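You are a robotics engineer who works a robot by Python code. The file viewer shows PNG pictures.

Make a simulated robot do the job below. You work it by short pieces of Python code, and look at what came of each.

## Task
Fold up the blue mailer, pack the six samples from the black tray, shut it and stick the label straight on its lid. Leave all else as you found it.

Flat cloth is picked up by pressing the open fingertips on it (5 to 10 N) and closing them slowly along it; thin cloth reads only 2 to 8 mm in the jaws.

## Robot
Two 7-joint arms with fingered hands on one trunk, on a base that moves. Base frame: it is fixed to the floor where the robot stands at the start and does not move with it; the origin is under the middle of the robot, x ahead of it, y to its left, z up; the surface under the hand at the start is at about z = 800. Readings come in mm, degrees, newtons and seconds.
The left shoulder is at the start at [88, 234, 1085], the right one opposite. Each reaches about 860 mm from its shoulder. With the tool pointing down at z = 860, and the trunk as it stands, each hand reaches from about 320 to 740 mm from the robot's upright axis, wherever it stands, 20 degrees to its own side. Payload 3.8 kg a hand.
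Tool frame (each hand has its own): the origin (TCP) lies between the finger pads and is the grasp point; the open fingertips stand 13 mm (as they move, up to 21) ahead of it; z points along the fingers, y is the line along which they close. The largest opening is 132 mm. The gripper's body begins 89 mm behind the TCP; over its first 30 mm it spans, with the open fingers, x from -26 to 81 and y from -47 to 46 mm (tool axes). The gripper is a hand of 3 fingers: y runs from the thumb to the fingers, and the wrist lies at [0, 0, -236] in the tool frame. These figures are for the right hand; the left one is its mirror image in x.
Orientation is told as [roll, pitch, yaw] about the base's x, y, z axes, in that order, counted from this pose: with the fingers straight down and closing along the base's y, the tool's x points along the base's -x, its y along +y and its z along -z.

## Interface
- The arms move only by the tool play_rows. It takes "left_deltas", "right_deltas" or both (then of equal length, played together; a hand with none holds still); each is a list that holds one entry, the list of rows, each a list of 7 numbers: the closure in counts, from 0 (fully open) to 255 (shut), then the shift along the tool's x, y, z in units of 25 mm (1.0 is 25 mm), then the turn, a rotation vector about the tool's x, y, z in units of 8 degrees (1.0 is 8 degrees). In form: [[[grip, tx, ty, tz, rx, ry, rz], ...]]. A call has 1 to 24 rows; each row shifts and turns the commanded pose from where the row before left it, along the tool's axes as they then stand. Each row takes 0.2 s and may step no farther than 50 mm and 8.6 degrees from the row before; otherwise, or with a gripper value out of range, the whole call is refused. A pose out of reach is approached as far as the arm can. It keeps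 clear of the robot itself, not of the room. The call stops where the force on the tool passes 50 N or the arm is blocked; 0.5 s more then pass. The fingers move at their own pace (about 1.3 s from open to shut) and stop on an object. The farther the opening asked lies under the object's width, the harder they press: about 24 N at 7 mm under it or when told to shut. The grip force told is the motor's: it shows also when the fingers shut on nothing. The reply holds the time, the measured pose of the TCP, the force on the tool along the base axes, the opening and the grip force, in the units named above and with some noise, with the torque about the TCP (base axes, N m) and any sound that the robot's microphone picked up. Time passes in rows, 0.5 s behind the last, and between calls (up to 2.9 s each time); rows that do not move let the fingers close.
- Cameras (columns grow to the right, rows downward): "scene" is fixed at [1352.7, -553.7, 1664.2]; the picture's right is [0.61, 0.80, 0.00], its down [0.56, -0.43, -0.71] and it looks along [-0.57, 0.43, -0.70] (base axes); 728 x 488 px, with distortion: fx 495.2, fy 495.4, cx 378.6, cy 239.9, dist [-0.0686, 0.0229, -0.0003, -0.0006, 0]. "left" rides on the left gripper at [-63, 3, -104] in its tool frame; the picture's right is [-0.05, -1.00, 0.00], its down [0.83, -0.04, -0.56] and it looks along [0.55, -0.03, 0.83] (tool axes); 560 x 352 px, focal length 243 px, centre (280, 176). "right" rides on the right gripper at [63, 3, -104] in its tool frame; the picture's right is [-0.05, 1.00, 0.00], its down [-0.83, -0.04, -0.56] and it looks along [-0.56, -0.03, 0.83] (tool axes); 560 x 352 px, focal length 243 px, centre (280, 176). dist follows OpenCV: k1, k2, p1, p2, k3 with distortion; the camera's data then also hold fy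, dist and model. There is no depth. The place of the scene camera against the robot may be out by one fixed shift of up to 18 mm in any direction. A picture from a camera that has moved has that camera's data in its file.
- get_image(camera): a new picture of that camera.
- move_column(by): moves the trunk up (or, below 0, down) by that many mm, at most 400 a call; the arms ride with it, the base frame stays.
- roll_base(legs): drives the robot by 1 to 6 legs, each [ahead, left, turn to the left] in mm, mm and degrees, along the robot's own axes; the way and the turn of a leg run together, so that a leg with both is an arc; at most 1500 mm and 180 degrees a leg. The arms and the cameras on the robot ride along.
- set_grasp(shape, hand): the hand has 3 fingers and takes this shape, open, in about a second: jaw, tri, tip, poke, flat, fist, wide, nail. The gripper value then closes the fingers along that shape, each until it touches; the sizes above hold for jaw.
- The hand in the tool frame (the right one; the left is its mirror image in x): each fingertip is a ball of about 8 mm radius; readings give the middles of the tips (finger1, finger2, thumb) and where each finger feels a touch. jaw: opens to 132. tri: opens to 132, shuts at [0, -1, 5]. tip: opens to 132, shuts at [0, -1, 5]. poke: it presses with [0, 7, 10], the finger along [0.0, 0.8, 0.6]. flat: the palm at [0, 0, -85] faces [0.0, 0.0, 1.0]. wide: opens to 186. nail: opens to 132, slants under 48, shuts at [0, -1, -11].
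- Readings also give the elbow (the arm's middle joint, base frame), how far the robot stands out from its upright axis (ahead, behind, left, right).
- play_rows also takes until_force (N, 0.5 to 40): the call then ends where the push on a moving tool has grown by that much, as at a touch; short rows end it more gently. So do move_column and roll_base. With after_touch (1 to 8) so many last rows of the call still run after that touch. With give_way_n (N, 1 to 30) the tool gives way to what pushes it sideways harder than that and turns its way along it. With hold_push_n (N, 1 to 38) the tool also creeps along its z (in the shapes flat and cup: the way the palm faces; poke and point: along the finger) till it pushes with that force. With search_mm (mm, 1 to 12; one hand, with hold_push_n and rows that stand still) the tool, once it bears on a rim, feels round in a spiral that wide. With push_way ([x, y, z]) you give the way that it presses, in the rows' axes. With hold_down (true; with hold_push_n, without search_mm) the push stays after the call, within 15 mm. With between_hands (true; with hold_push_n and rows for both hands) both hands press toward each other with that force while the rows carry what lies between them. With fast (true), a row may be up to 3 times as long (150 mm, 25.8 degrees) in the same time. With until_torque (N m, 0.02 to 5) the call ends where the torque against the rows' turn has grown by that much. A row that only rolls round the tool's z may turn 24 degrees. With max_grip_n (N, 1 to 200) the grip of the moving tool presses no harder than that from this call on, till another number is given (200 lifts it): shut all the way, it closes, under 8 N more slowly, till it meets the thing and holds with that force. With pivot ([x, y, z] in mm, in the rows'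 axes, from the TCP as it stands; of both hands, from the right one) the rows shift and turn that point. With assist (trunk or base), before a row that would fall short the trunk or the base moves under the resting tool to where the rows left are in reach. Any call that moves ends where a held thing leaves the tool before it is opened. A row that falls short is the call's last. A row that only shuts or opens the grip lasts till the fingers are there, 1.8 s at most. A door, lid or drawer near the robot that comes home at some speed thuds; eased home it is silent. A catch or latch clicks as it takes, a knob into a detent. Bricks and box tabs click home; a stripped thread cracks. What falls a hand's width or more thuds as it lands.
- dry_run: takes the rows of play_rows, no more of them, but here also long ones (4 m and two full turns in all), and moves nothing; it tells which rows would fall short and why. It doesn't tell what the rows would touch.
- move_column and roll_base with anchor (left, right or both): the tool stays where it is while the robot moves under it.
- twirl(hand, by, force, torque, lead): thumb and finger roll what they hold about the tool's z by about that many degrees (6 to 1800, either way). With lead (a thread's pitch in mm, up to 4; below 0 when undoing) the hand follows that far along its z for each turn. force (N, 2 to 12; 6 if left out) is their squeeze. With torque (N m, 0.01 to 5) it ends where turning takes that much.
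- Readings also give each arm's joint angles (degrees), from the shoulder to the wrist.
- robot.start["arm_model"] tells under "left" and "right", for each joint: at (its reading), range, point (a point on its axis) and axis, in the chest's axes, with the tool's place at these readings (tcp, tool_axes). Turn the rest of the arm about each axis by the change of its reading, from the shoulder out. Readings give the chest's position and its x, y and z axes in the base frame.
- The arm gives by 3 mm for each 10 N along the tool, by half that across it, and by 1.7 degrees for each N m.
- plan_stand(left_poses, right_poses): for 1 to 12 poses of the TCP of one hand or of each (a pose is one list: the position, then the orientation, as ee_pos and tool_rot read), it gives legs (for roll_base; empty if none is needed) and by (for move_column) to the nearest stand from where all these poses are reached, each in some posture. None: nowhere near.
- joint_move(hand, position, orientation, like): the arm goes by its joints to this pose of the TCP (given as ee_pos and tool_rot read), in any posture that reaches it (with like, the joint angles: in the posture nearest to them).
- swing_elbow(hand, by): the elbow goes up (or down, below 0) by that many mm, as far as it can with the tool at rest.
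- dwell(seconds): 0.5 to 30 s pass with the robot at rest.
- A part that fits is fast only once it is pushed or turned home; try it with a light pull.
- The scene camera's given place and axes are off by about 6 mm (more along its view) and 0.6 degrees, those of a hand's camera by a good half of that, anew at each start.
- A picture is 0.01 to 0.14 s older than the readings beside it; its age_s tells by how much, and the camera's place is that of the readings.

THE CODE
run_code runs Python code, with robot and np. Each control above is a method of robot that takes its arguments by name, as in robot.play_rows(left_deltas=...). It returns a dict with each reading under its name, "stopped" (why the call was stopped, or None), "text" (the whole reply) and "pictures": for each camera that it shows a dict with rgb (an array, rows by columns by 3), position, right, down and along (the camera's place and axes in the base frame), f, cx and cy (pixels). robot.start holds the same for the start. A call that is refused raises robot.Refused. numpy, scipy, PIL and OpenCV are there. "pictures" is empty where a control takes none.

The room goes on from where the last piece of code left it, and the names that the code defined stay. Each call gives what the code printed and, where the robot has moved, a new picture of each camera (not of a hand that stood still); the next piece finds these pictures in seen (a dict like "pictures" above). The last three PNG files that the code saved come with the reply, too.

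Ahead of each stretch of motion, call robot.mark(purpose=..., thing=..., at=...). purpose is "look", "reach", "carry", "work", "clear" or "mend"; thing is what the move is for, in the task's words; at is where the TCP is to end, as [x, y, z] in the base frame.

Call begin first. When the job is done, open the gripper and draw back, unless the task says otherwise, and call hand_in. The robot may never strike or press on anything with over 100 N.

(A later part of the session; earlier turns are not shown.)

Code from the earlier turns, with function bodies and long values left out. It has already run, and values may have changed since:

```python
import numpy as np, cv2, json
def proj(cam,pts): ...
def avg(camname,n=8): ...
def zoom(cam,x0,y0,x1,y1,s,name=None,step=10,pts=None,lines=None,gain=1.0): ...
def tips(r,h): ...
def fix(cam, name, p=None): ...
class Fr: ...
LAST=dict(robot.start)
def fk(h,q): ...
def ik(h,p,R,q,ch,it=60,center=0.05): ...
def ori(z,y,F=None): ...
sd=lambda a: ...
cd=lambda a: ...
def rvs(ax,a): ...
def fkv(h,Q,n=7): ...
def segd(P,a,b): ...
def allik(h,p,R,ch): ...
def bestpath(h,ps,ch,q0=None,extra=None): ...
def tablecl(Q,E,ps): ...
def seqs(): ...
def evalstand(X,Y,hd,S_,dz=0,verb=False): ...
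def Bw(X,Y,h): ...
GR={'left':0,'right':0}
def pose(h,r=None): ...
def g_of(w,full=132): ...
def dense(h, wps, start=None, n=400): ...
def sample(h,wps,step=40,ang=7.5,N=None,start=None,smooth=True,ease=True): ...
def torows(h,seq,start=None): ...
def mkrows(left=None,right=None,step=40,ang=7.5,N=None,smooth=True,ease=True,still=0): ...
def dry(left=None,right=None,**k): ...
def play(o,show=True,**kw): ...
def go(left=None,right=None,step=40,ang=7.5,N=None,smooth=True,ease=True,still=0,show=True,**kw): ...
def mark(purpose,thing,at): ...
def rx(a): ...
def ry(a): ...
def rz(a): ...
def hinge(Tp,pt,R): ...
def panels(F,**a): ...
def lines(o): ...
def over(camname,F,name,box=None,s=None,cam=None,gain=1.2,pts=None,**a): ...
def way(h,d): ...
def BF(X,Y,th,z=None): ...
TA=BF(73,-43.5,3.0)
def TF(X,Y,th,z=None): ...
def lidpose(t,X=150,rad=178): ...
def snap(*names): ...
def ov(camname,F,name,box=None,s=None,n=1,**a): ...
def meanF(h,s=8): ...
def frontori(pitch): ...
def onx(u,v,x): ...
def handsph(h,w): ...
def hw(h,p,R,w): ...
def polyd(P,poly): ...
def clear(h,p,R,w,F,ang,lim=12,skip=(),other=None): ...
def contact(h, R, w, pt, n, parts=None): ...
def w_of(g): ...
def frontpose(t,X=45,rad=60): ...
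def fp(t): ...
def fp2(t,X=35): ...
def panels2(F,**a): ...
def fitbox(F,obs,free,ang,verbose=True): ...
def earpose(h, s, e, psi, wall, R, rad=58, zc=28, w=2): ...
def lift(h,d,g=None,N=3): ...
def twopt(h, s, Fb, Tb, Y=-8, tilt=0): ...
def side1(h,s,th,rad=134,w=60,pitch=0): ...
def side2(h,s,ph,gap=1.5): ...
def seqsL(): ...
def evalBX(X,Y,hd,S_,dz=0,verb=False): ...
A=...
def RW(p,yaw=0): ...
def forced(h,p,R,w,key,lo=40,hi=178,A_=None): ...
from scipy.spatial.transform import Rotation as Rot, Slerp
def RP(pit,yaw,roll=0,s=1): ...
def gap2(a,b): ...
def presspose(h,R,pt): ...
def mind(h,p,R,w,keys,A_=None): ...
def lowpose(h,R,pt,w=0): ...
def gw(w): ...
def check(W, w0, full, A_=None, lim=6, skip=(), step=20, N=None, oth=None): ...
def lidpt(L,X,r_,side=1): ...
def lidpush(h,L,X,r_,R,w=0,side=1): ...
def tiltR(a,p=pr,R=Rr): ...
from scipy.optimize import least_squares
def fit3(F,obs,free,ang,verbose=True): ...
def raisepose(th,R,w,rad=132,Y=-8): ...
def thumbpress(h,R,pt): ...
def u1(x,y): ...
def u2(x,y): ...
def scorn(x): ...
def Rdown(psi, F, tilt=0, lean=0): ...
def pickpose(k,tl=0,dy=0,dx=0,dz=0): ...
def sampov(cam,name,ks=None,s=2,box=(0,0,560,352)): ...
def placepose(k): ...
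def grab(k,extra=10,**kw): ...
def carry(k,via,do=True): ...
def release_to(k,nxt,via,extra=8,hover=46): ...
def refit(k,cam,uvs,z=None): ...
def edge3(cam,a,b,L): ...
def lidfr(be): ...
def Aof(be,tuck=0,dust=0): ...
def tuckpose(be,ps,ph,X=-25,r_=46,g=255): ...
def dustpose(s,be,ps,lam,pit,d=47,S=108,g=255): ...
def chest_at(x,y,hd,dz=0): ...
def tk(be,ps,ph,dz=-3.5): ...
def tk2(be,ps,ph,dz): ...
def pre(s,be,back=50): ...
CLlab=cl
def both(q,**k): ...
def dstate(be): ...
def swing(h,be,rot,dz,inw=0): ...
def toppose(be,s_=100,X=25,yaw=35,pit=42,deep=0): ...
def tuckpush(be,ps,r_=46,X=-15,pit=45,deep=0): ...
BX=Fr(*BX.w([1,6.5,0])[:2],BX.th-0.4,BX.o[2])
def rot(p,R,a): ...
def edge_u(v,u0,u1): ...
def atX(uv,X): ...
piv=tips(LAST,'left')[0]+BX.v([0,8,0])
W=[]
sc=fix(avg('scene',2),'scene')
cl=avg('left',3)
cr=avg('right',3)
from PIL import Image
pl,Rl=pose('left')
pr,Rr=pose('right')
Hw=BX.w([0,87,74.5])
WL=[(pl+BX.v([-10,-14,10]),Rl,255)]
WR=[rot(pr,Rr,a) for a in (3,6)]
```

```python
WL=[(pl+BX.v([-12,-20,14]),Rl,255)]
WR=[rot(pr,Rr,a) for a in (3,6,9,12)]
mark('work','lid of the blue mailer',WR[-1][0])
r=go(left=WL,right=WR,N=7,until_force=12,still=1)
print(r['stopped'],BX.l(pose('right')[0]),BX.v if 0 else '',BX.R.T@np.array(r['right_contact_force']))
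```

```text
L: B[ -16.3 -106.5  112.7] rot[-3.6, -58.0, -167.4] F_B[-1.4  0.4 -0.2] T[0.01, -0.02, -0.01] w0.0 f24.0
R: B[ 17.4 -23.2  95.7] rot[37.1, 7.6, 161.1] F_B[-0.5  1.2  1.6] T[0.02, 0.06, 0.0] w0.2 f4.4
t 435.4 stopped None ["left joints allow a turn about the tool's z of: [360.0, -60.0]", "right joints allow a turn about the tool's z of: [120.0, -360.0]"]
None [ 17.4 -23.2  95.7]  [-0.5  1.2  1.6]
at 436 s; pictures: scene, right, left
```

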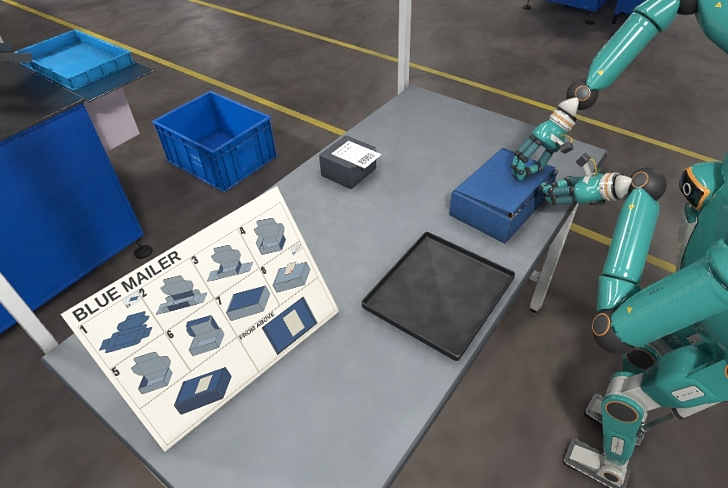

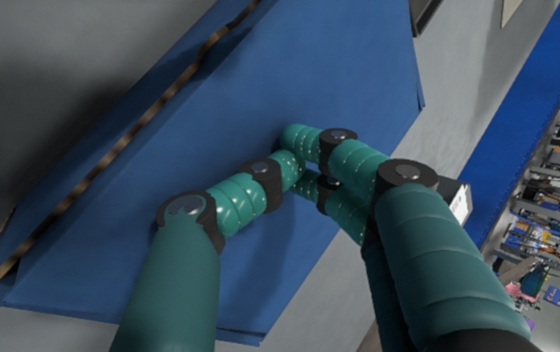

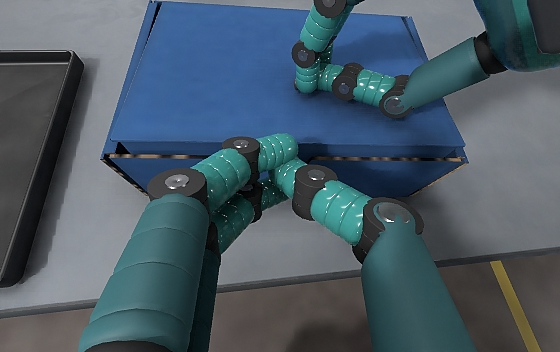

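```python
p,R=pose('right')
WR=[(rot(p,R,4)[0],rot(p,R,3)[1],255),(rot(p,R,4)[0]+[0,0,-16],rot(p,R,3)[1],255)]
mark('work','lid of the blue mailer',WR[-1][0])
r=go(right=WR,N=10,ease=False,until_force=12)
print(r['stopped'],BX.l(pose('right')[0]),BX.R.T@np.array(r['right_contact_force']))
print(r['text'])
```

```text
L: B[ -16.2 -106.7  112.8] rot[-3.6, -58.0, -167.4] F_B[ 0.1 -0.1 -0.3] T[0.01, 0.04, 0.02] w0.0 f24.0
R: B[ 18.2 -24.8  84.4] rot[39.1, 4.4, 161.1] F_B[ 0.4 -0.4  2.7] T[0.01, 0.06, -0.02] w0.2 f4.4
t 438.1 stopped stopped in row 10 (right hand): the force on the tool changed by as much as was asked; the commanded pose now lies on the row's line, as far along as the tool got ["right joints allow a turn about the tool's z of: [140.0, -360.0]", "stopped in row 10 (right hand): the force on the tool changed by as much as was asked; the commanded pose now lies on the row's line, as far along as the tool got"]
stopped in row 10 (right hand): the force on the tool changed by as much as was asked; the commanded pose now lies on the row's line, as far along as the tool got [ 18.2 -24.8  84.4] [ 0.4 -0.4  2.7]
clock: 438.1
left_ee_pos: [863.7, 307.7, 914.1]
left_tool_rot: [-3.6, -58.0, -167.4]
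left_contact_force: [0.1, 0.1, -0.3]
left_torque: [0.01, 0.04, 0.02]
left_gripper_width: 0.0
left_finger_force: 24.0
left_shape: jaw
left_fingertips: [[-11.6, 1.4, 2.7], [11.0, 1.4, 4.1], [-0.4, -1.1, 2.8]]
left_joint angles: [35.8, 15.1, -46.9, 131.7, -19.1, -96.1, 138.5]
left_elbow: [1192.9, 131.4, 869.1]
right_ee_pos: [775.7, 320.0, 885.7]
right_tool_rot: [39.1, 4.4, 161.1]
right_contact_force: [0.3, 0.5, 2.7]
right_torque: [0.01, 0.06, -0.02]
right_gripper_width: 0.2
right_finger_force: 4.4
right_shape: jaw
right_fingertips: [[11.9, 4.1, 5.1], [-12.3, 4.2, 5.1], [-0.8, 0.0, 1.4]]
right_joint angles: [124.4, 43.4, -133.9, 103.9, -9.6, -2.3, 131.8]
right_elbow: [870.6, 651.2, 1292.8]
right joints allow a turn about the tool's z of: [140.0, -360.0]
trunk travel left (down, up): [-456.0, 26.0]
robot x, y, heading: [1284.3, 451.1, -163.7]
stands out: [557.0, 280.0, 361.0, 376.0]
chest position: [1281.1, 451.6, 1161.1]
chest axes: [[-0.9318, -0.2727, -0.2396], [0.2808, -0.9598, 0.0], [-0.23, -0.0673, 0.9709]]
stopped in row 10 (right hand): the force on the tool changed by as much as was asked; the commanded pose now lies on the row's line, as far along as the tool got
at 438 s; pictures: scene, right
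```

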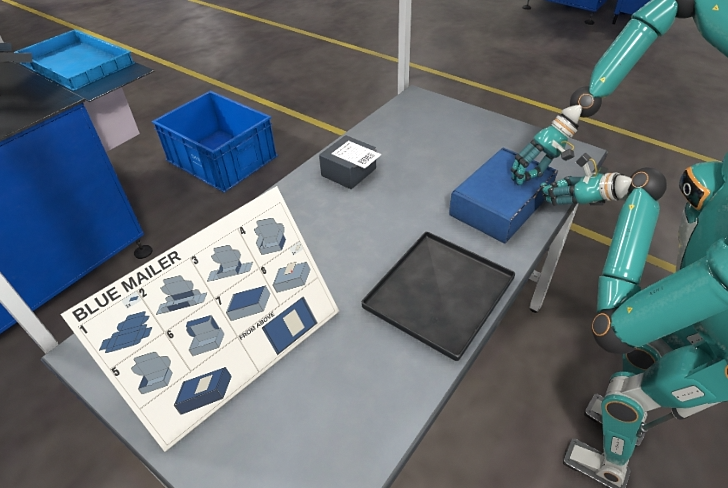

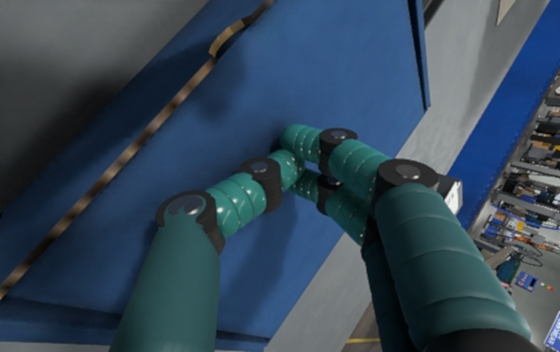

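```python
CS=avg('scene',8);cl=avg('left',4);cr=avg('right',4)
zoom(fix(CS,'scene'),430,130,590,260,8,'s.png',gain=1.4)
zoom(fix(cl,'left'),80,0,500,260,3.3,'l.png',gain=1.4)
zoom(fix(cr,'right'),0,0,560,352,2.4,'r.png',gain=1.4)
```

```text
at 442 s; pictures: s.png, l.png, r.png
```

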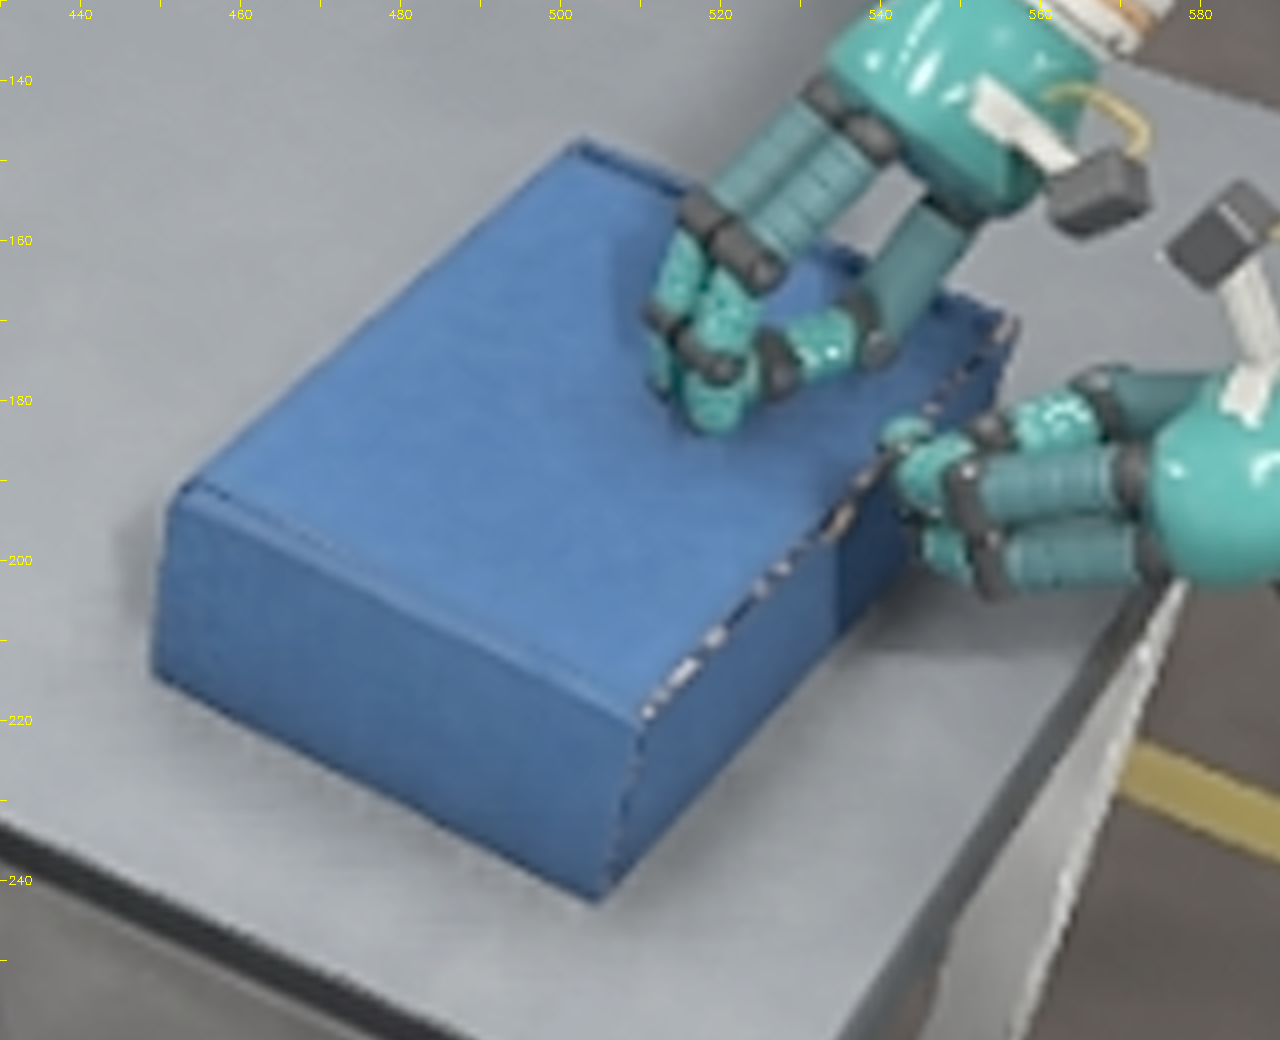

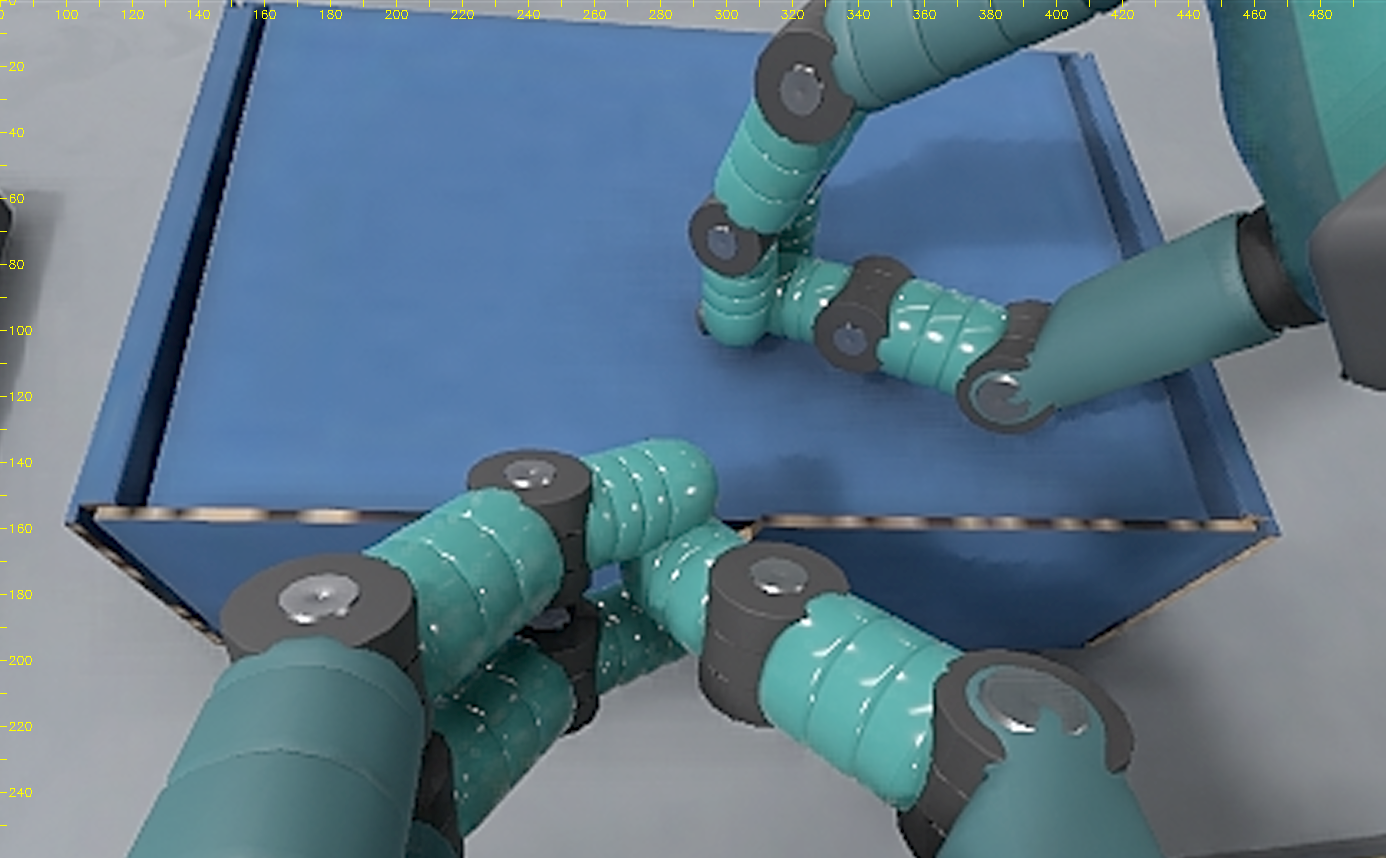

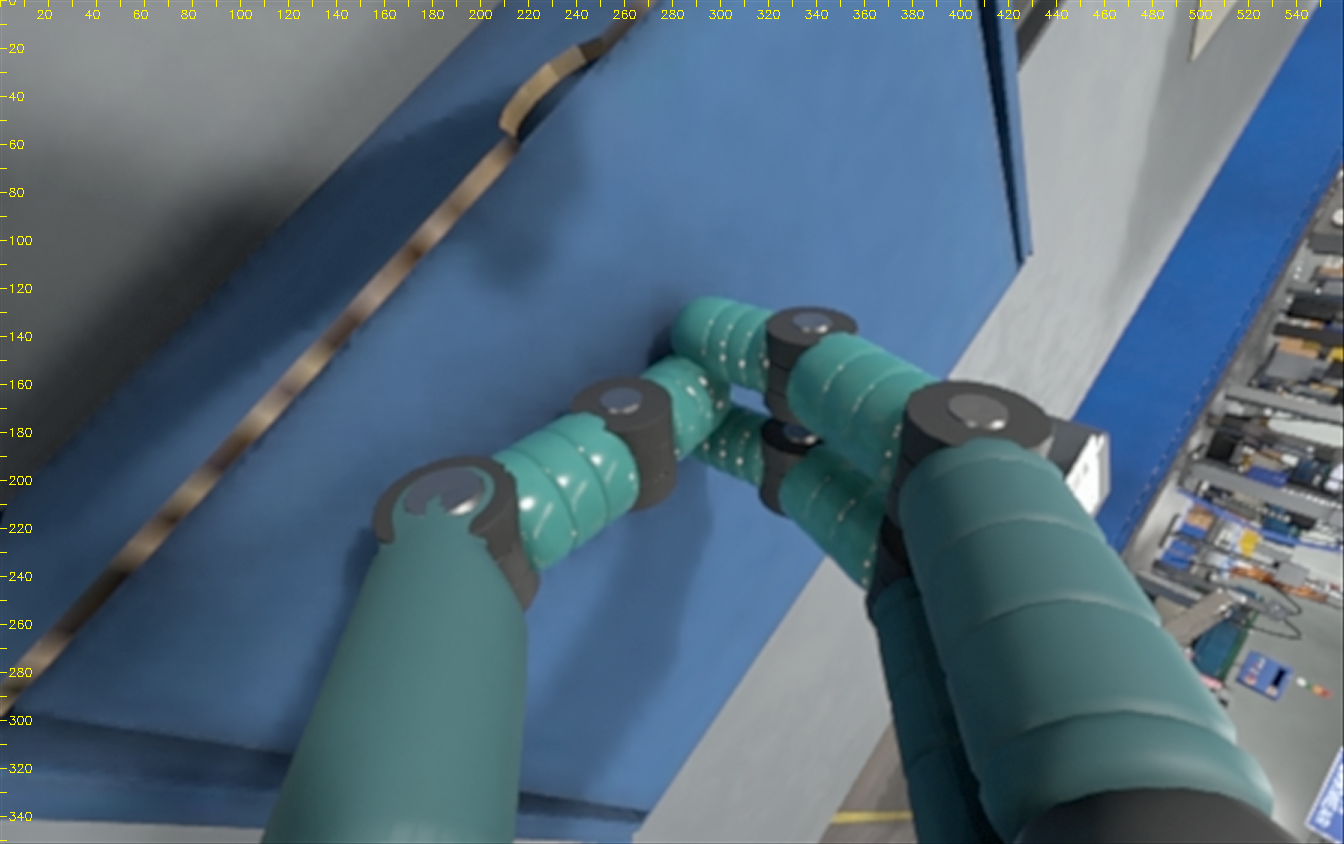

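```python
CS=avg('scene',16)
zoom(fix(CS,'scene'),160,230,340,430,6,'s.png',gain=1.0)
zoom(fix(CS,'scene'),310,125,395,195,14,'d.png',gain=1.3)
c=CLlab
print(c.keys())
uv=proj(fix(c,'left'),np.array([[354.5,82.6,875.8],[377.5,8.7,875.6],[487.3,43,874.7],[464.3,116.6,874.1]]));print(uv)
u0,v0=uv.mean(0)
zoom(fix(c,'left'),int(u0-70),int(v0-55),int(u0+70),int(v0+70),8,'l.png',gain=1.3)
```

```text
dict_keys(['position', 'right', 'down', 'along', 'f', 'cx', 'cy', 'age_s', 'rgb', 'raw', 'name'])
[[ 33.3  42. ]
 [-20.9  79.6]
 [ 66.  114.6]
 [111.6  72.8]]
at 446 s; pictures: s.png, d.png, l.png
```

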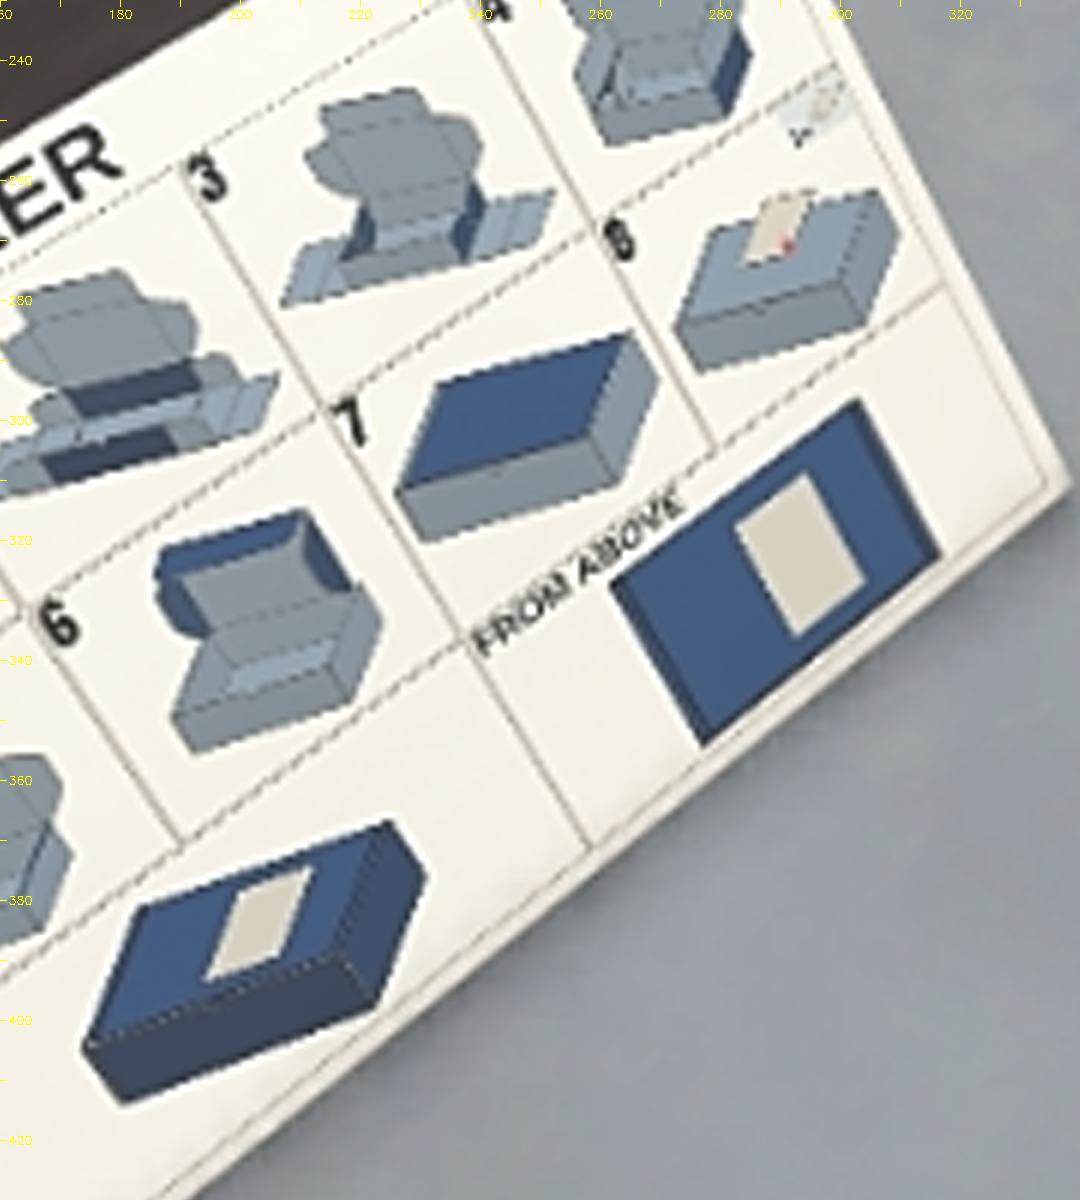

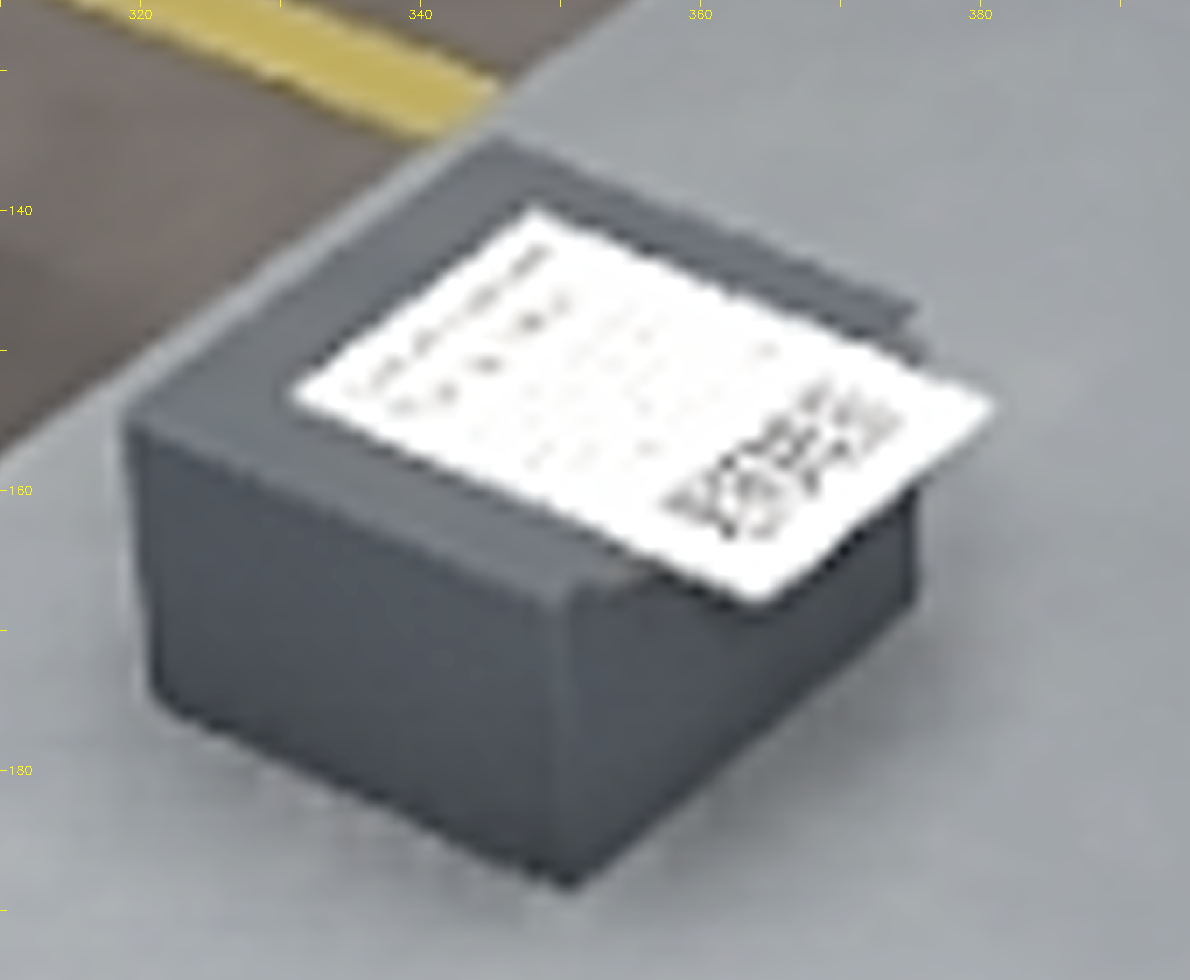

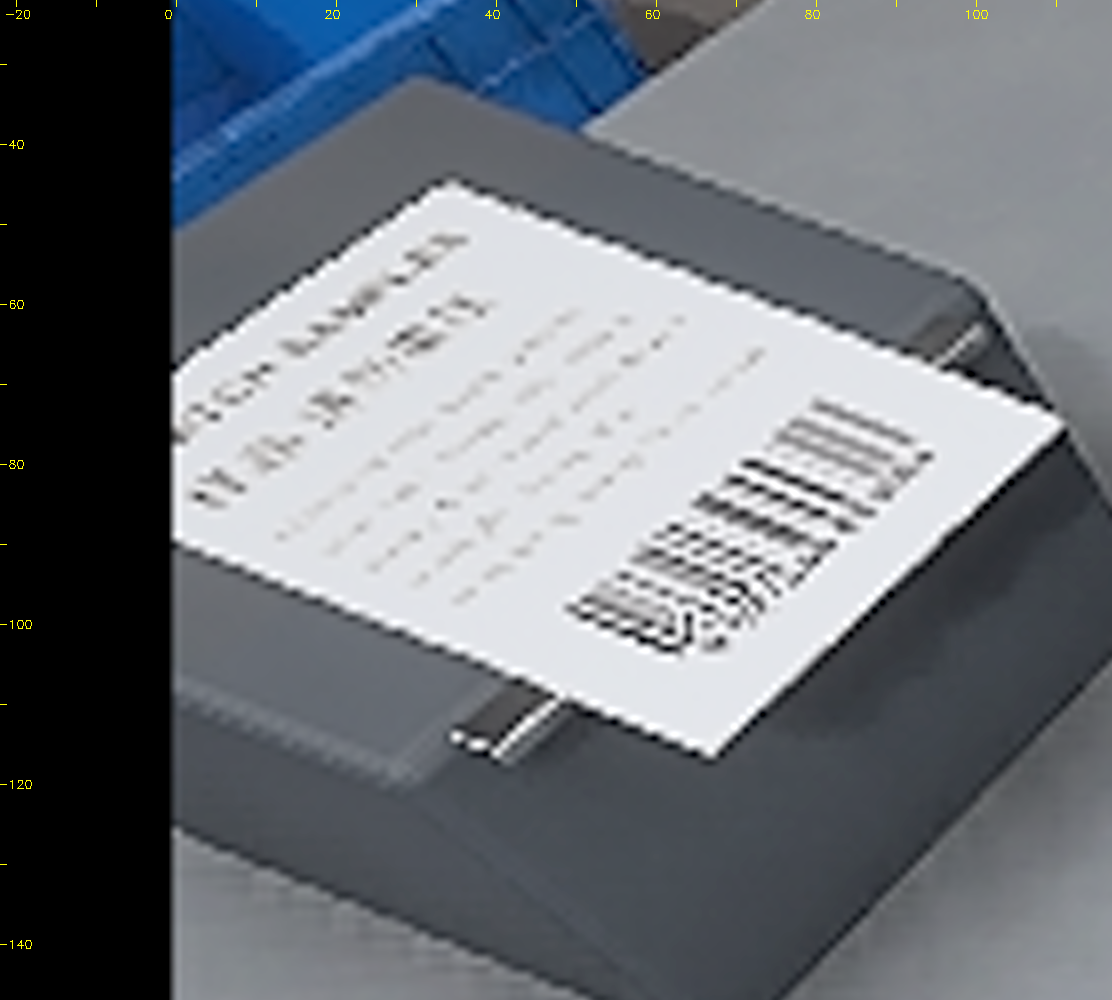

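```python
p,R=pose('right')
W=[(p+[0,0,10],R,255),(p+BX.v([25,15,42]),R,255)]
mark('clear','lid of the blue mailer',W[-1][0])
r=go(right=W,N=6)
CS=avg('scene',8);cl=avg('left',4);cr=avg('right',4)
zoom(fix(CS,'scene'),430,130,590,260,8,'s.png',gain=1.4)
zoom(fix(cl,'left'),80,0,500,260,3.3,'l.png',gain=1.4)
zoom(fix(cr,'right'),0,0,560,352,2.4,'r.png',gain=1.4)
```

```text
L: B[ -16.1 -106.3  112.6] rot[-3.6, -58.0, -167.4] F_B[-0.2 -0.3 -0.3] T[-0.04, -0.02, -0.03] w0.0 f24.4
R: B[ 42.6  -7.6 124.3] rot[39.4, 5.1, 161.2] F_B[-0.7  0.2  0.2] T[0.0, 0.01, 0.03] w0.2 f15.8
t 448.0 stopped None ["right joints allow a turn about the tool's z of: [110.0, -360.0]"]
at 451 s; pictures: scene, right, s.png, l.png, r.png
```

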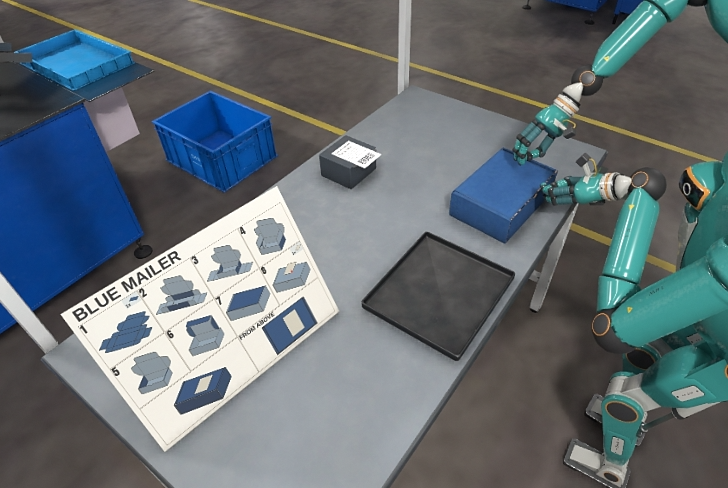

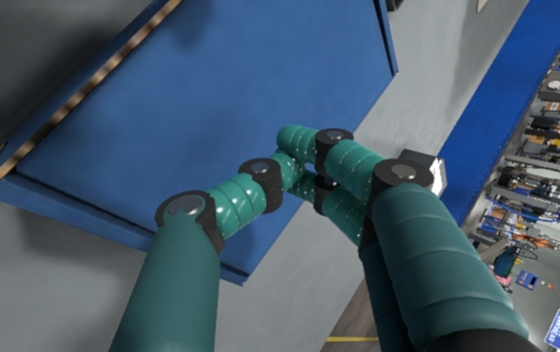

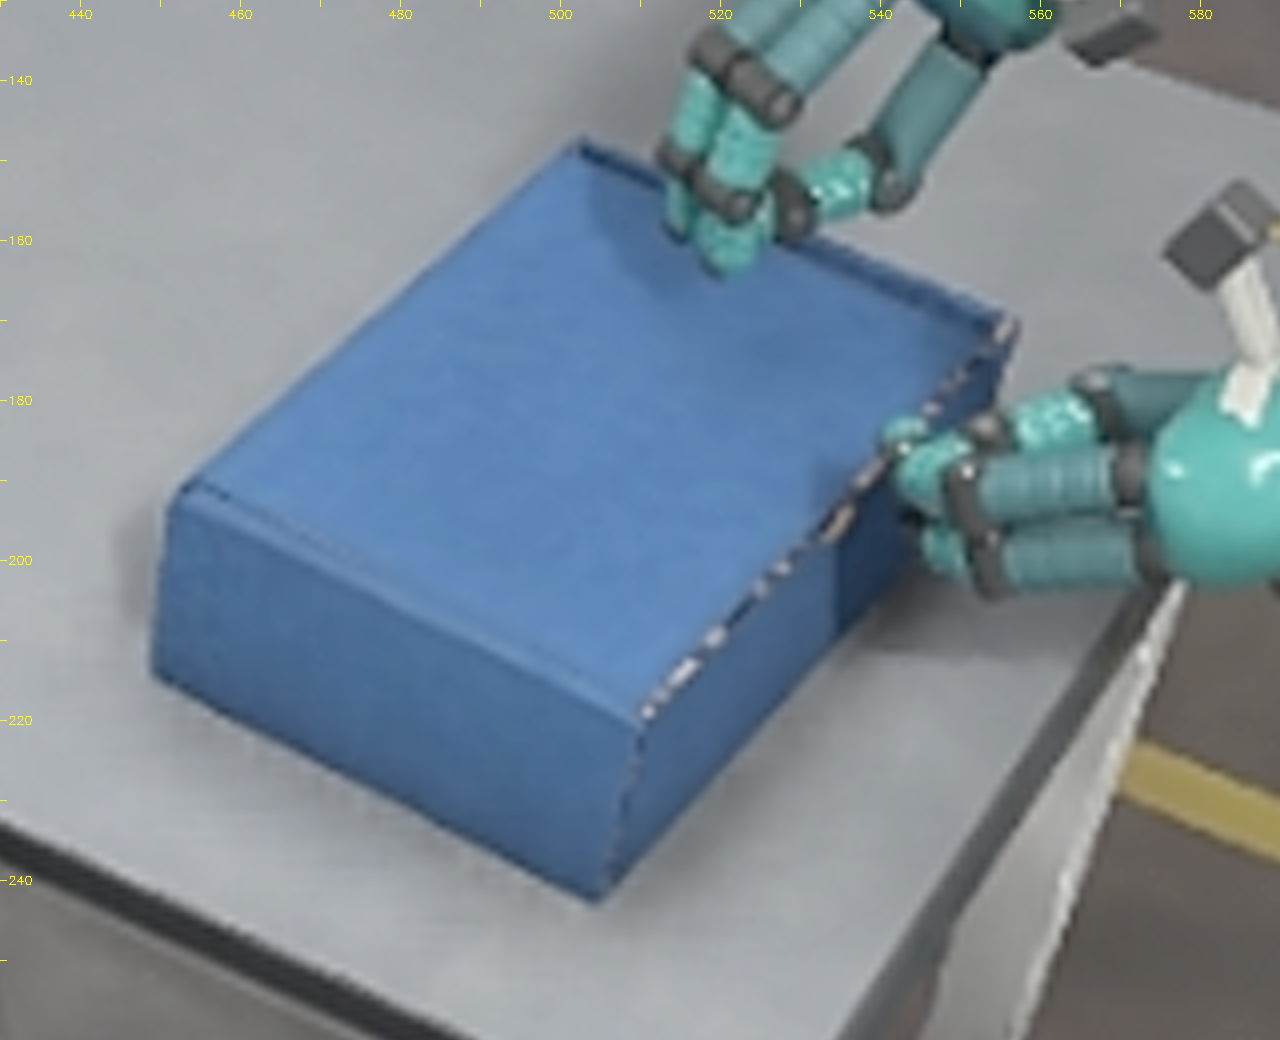

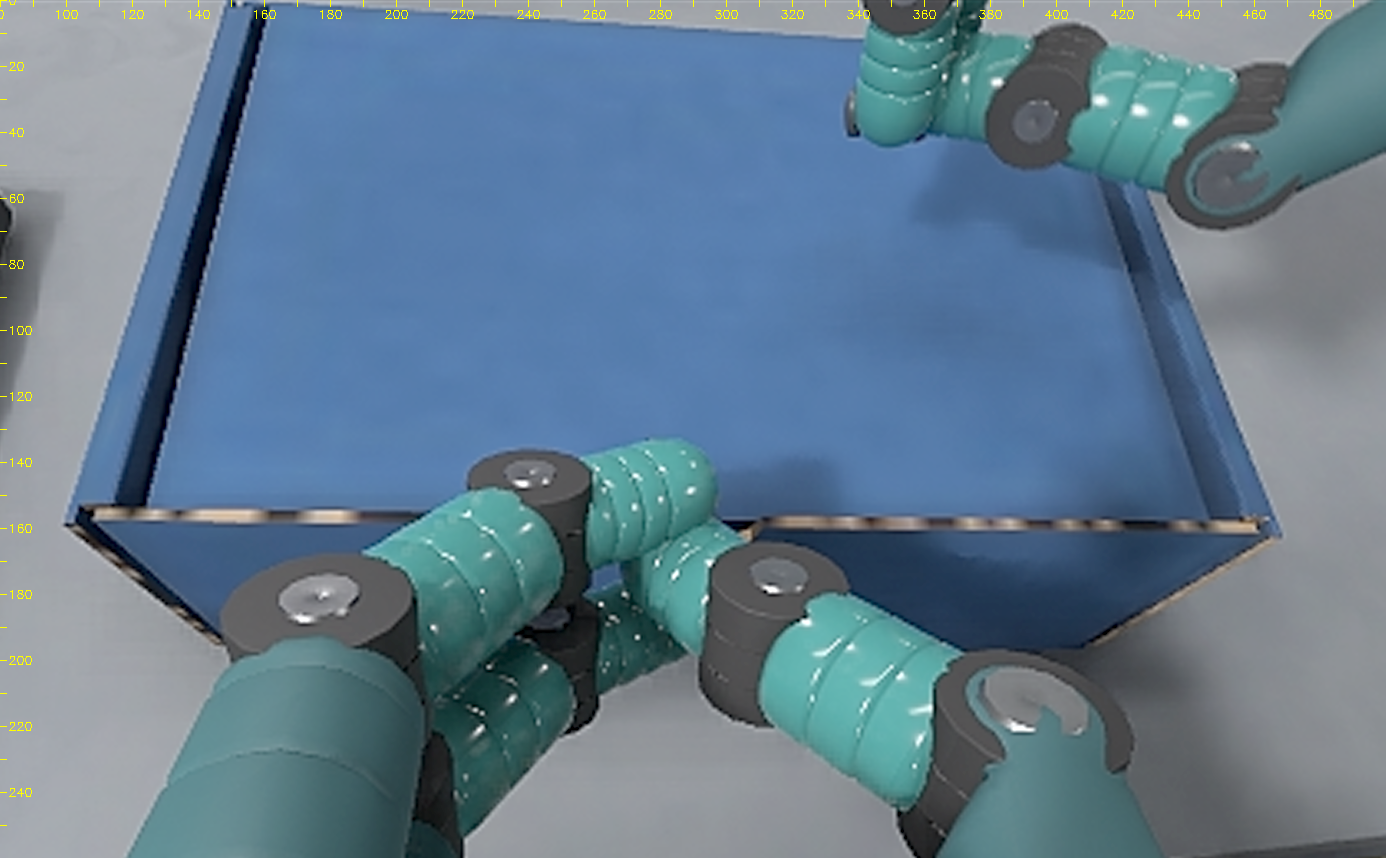

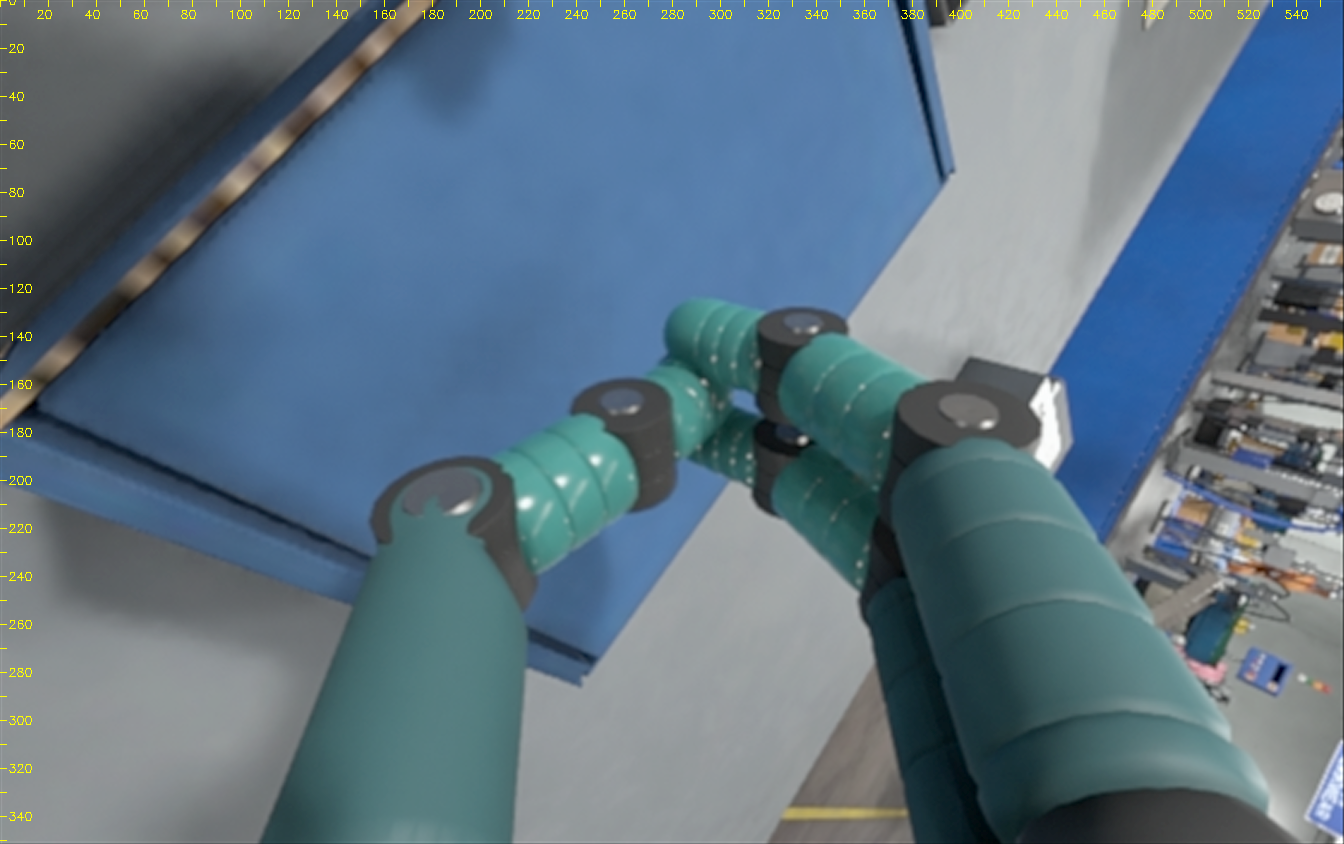

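```python
cs_,cl_,cr_=fix(CS,'scene'),fix(cl,'left'),fix(cr,'right')
OB=[(cs_,(-1,1,0),(448.8,214.3)),(cs_,(-1,-1,0),(504.5,243.2)),(cs_,(1,-1,1),(557.6,170.0)),(cs_,(1,1,1),(502.7,147.0)),(cs_,(-1,1,1),(450.6,192.6)),
    (cl_,(-1,-1,1),(100,158.7)),(cl_,(1,-1,1),(468,162.5)),(cr_,(1,1,1),(242,285.5)),(cr_,(-1,1,1),(397.6,71))]
def res(x):
    G=Fr(*BX.w([x[0],x[1],0])[:2],BX.th+x[2],BX.o[2]);o=[]
    for c,(a,b,t),uv in OB:
        P=G.w([a*x[3],b*x[4],x[5] if t else -2]);d=np.linalg.norm(P-c['position']);sig=np.hypot(0.6,1.5*c['f']/d)
        o.append((proj(c,P)[0]-uv)/sig)
    return np.concatenate(o)
s=least_squares(res,[0,5,-1,127.5,81,75]);print(s.x,s.fun)
BXn=Fr(*BX.w([s.x[0],s.x[1],0])[:2],BX.th+s.x[2],BX.o[2]);print(BXn.o,BXn.th,TA.l(BXn.o))
```

```text
[ -0.7   3.   -2.  127.3  82.2  73.5] [-0.3  0.6 -0.1  0.  -0.6 -0.7 -0.6 -0.3  0.7 -0.5 -0.6 -0.1  0.3  0.4 -0.2 -0.5 -0.8  0.3]
[753.6 294.6 801.3] 102.85654459469355 [-233.1   -3.8    0.5]
at 451 s; pictures: none, as the robot has not moved
```

```python
BXo=BX;BX=B=BXn;Hw=BX.w([0,83,74.5])
for w in (0,24):
    S_,N=handsph('left',w)
    for s_,n in zip(S_,N):
        if n[:2] in('th','f1'): print(w,n,s_.round(1))
print(sorted(set(N)))
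```

```text
0 f10 [-12.    8.3   4.6   8. ]
0 f11 [-12.   15.2  -3.7   8. ]
0 f12 [-12.   22.  -12.    9.3]
0 f13 [-12.   31.  -26.5   9. ]
0 f14 [-12.  40. -41.  11.]
0 f15 [-12.   36.  -58.   10.5]
0 f16 [-12.   32.  -75.   10.5]
0 f17 [-12.  28. -92.  11.]
0 f1nail [-8.   6.3 14.1  1. ]
0 f1nail [-16.    6.3  14.1   1. ]
0 th0 [-0.  -8.3  4.6  8. ]
0 th1 [ -0.  -15.2  -3.7   8. ]
0 th2 [ -0.  -22.  -12.    9.3]
0 th3 [ -0.  -31.  -26.5   9. ]
0 th4 [ -0. -40. -41.  11.]
0 th5 [ -0.  -36.  -58.   10.5]
0 th6 [ -0.  -32.  -75.   10.5]
0 th7 [ -0. -28. -92.  11.]
0 thnail [ 4.  -6.3 14.1  1. ]
0 thnail [-4.  -6.3 14.1  1. ]
24 f10 [-12.   20.3   4.6   8. ]
24 f11 [-12.   27.2  -4.6   8. ]
24 f12 [-12.   34.  -13.8   9.3]
24 f13 [-12.   41.6 -28.8   9. ]
24 f14 [-12.   49.2 -43.8  11. ]
24 f15 [-12.   42.2 -59.8  10.5]
24 f16 [-12.   35.1 -75.9  10.5]
24 f17 [-12.  28. -92.  11.]
24 f1nail [-8.  18.8 14.2  1. ]
24 f1nail [-16.   18.8  14.2   1. ]
24 th0 [ -0.  -20.3   4.6   8. ]
24 th1 [ -0.  -27.2  -4.6   8. ]
24 th2 [ -0.  -34.  -13.8   9.3]
24 th3 [ -0.  -41.6 -28.8   9. ]
24 th4 [ -0.  -49.2 -43.8  11. ]
24 th5 [ -0.  -42.2 -59.8  10.5]
24 th6 [ -0.  -35.1 -75.9  10.5]
24 th7 [ -0. -28. -92.  11.]
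24 thnail [  4.  -18.8  14.2   1. ]
24 thnail [ -4.  -18.8  14.2   1. ]
['cam', 'cuff', 'f10', 'f11', 'f12', 'f13', 'f14', 'f15', 'f16', 'f17', 'f1nail', 'f20', 'f21', 'f22', 'f23', 'f24', 'f25', 'f26', 'f27', 'f2nail', 'palm', 'palm2', 'th0', 'th1', 'th2', 'th3', 'th4', 'th5', 'th6', 'th7', 'thnail', 'wrist']
at 451 s; pictures: none, as the robot has not moved
```

```python
LC=np.array([[354.5,82.6,875.8],[377.5,8.7,875.6],[487.3,43,874.7],[464.3,116.6,874.1]])
d=(LC[0]+LC[1]-LC[2]-LC[3])/2;LB=Fr(*LC.mean(0)[:2],np.degrees(np.arctan2(d[1],d[0]))%360-90,875.0);print(LB.th,LB.l(LC))
def grasp(psi,pit=0,ins=10,x=0):
    R=ori([sd(psi)*cd(pit),cd(psi)*cd(pit),-sd(pit)],[0,0,1],LB)
    return LB.w([x,-57.5+ins,0])-R@np.array([0,0,4.6]),R
def labT(th,cx=20,cy=2,up=0,zl=74.0):
    # label frame (R,o) with its far edge on the lid
    Q=BX.R@rx(-th);far=BX.w([cx,cy+57.5,zl+up]);return Q,far-Q@np.array([0,57.5,0])
def handfor(Q,o,g): return o+Q@LB.l(g[0]),Q@LB.R.T@g[1]
def path(ps,n=3):
    o=[ps[0]]
    for (a,A_),(b,B_) in zip(ps[:-1],ps[1:]):
        sl=Slerp([0,1],Rot.from_matrix([A_,B_]))
        for t in np.linspace(0,1,n+1)[1:]: o.append((a+(b-a)*t,sl(t).as_matrix()))
    return o
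for psi in (15,30):
    g=grasp(psi);pl_=handfor(*labT(22),g)
    S_={'pick':('left',[(g[0]-50*g[1][:,2],g[1]),g,(g[0]+[0,0,40],g[1])]),'place':('left',[(pl_[0]+[0,0,40],pl_[1]),pl_,(pl_[0]+BX.v([0,-30,10]),pl_[1])]),
        'press':('right',[toppose(0,38,20,10,50)[:2],toppose(0,125,20,10,50)[:2]])}
    print('psi',psi,BX.l(pl_[0]),clear('left',*pl_,1,BX,Aof(-1,90,90),12),clear('left',*g,24,BX,Aof(-1,90,90),50))
    for X,Y,hd,dz in [(0,-450,90,0),(0,-400,90,0),(-100,-450,90,0),(-100,-420,90,0),(-100,-450,90,-80),(-150,-450,80,0),(-150,-480,75,-80),(-50,-480,70,0),(-50,-480,70,-80),(0,-480,65,-80)]:
        evalBX(X,Y,hd,S_,dz)
print(BX.l([1284.3,451.1,0]),-163.7+360-BX.th)
```

```text
107.27674055211935 [[ 38.7  57.5   0.8]
 [-38.7  57.5   0.6]
 [-38.6 -57.5  -0.3]
 [ 38.6 -57.4  -0.9]]
psi 15 [ 18.8 -42.  115. ] ['front:th4:10'] ['back:wrist:23', 'lid:wrist:31', 'ebL:wrist:23', 'dustL:wrist:31', 'outL:wrist:19', 'inL:wrist:26', 'table:th4:16']
(0, -450, 90, 0) TA [-260.9 -452.9] {'pick': 25, 'place': -6, 'press': 24}
(0, -400, 90, 0) TA [-257.8 -403. ] {'pick': 25, 'place': -18, 'press': 14}
(-100, -450, 90, 0) TA [-360.7 -446.7] {'pick': 25, 'place': -5, 'press': 23}
(-100, -420, 90, 0) TA [-358.8 -416.8] {'pick': 25, 'place': -12, 'press': 17}
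(-100, -450, 90, -80) TA [-360.7 -446.7] {'pick': 25, 'place': -10, 'press': 20}
(-150, -450, 80, 0) TA [-410.6 -443.6] {'pick': 25, 'place': 0, 'press': 25}
(-150, -480, 75, -80) TA [-412.4 -473.6] {'pick': 25, 'place': 2, 'press': 25}
(-50, -480, 70, 0) TA [-312.6 -479.8] {'pick': 25, 'place': 0, 'press': 25}
(-50, -480, 70, -80) TA [-312.6 -479.8] {'pick': 25, 'place': -5, 'press': 25}
(0, -480, 65, -80) TA [-262.7 -482.9] {'pick': 25, 'place': -12, 'press': 25}
psi 30 [ 17.7 -41.5 114.8] ['front:th4:6', 'lid:th4:11', 'tuck:th4:11'] ['table:th4:16']
(0, -450, 90, 0) TA [-260.9 -452.9] {'pick': 25, 'place': 3, 'press': 24}
(0, -400, 90, 0) TA [-257.8 -403. ] {'pick': 25, 'place': -6, 'press': 14}
(-100, -450, 90, 0) TA [-360.7 -446.7] {'pick': 25, 'place': -1, 'press': 23}
(-100, -420, 90, 0) TA [-358.8 -416.8] {'pick': 25, 'place': -9, 'press': 17}
(-100, -450, 90, -80) TA [-360.7 -446.7] {'pick': 25, 'place': -6, 'press': 20}
(-150, -450, 80, 0) TA [-410.6 -443.6] {'pick': 25, 'place': 0, 'press': 25}
(-150, -480, 75, -80) TA [-412.4 -473.6] {'pick': 25, 'place': 2, 'press': 25}
(-50, -480, 70, 0) TA [-312.6 -479.8] {'pick': 25, 'place': 0, 'press': 25}
(-50, -480, 70, -80) TA [-312.6 -479.8] {'pick': 25, 'place': -8, 'press': 25}
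(0, -480, 65, -80) TA [-262.7 -482.9] {'pick': 25, 'place': -18, 'press': 25}
[  34.5 -552.2 -801.3] 93.44345540530647
at 451 s; pictures: none, as the robot has not moved
```

```python
for psi in (22,32):
    g=grasp(psi);pl_=handfor(*labT(22),g)
    S_={'pick':('left',[(g[0]-50*g[1][:,2],g[1]),g,(g[0]+[0,0,40],g[1])]),'place':('left',[(pl_[0]+[0,0,40],pl_[1]),pl_,(pl_[0]+BX.v([0,-25,10]),pl_[1])]),
        'press':('right',[toppose(0,38,20,10,50)[:2],toppose(0,125,20,10,50)[:2]])}
    print('psi',psi)
    for X,Y,hd,dz in [(34.5,-552,93.4,0),(34.5,-552,93.4,-80),(34.5,-552,80,0),(34.5,-500,93.4,0),(34.5,-480,93.4,0),(0,-510,90,0),(-50,-510,90,0),(-100,-510,90,0),(-50,-510,82,0)]:
        evalBX(X,Y,hd,S_,dz)
evalBX(34.5,-490,93.4,S_,0,True)
```

```text
psi 22
(34.5, -552, 93.4, 0) TA [-232.7 -556.9] {'pick': -99, 'place': 17, 'press': 25}
(34.5, -552, 93.4, -80) TA [-232.7 -556.9] {'pick': -99, 'place': 11, 'press': 25}
(34.5, -552, 80, 0) TA [-232.7 -556.9] {'pick': -99, 'place': 8, 'press': 25}
(34.5, -500, 93.4, 0) TA [-229.5 -505. ] {'pick': -99, 'place': 9, 'press': 25}
(34.5, -480, 93.4, 0) TA [-228.3 -485. ] {'pick': 25, 'place': 6, 'press': 25}
(0, -510, 90, 0) TA [-264.6 -512.8] {'pick': -99, 'place': 12, 'press': 25}
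(-50, -510, 90, 0) TA [-314.5 -509.7] {'pick': -99, 'place': 11, 'press': 25}
(-100, -510, 90, 0) TA [-364.4 -506.6] {'pick': -99, 'place': 11, 'press': 25}
(-50, -510, 82, 0) TA [-314.5 -509.7] {'pick': 25, 'place': 11, 'press': 25}
psi 32
(34.5, -552, 93.4, 0) TA [-232.7 -556.9] {'pick': -99, 'place': 18, 'press': 25}
(34.5, -552, 93.4, -80) TA [-232.7 -556.9] {'pick': -99, 'place': 11, 'press': 25}
(34.5, -552, 80, 0) TA [-232.7 -556.9] {'pick': -99, 'place': 8, 'press': 25}
(34.5, -500, 93.4, 0) TA [-229.5 -505. ] {'pick': -99, 'place': 10, 'press': 25}
(34.5, -480, 93.4, 0) TA [-228.3 -485. ] {'pick': -99, 'place': 6, 'press': 25}
(0, -510, 90, 0) TA [-264.6 -512.8] {'pick': -99, 'place': 12, 'press': 25}
(-50, -510, 90, 0) TA [-314.5 -509.7] {'pick': -99, 'place': 16, 'press': 25}
(-100, -510, 90, 0) TA [-364.4 -506.6] {'pick': -99, 'place': 16, 'press': 25}
(-50, -510, 82, 0) TA [-314.5 -509.7] {'pick': 25, 'place': 11, 'press': 25}
pick [ 66.  33. -60.  38.  37.  27.  30.] [  85.   20. -144.   14.  111.   42.   41.] [-316.4 -198.2  200.3] [-236.3 -156.7  242.3]
place [ 19.   6. -24. 135.  11. -65.  11.] [ 14.  13. -30. 136.   7. -58.  18.] [-227.3 -419.6   34.4] [-262.8 -447.9   35.1]
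press [ 64.  40. -42.  93.  79. -66. -26.] [ 46.  27. -24. 113.  61. -86. -20.] [ 389.4 -165.   216. ] [ 363.9 -229.8  122.3]
(34.5, -490, 93.4, 0) TA [-228.9 -495. ] {'pick': -99, 'place': 8, 'press': 25}
at 451 s; pictures: none, as the robot has not moved
```

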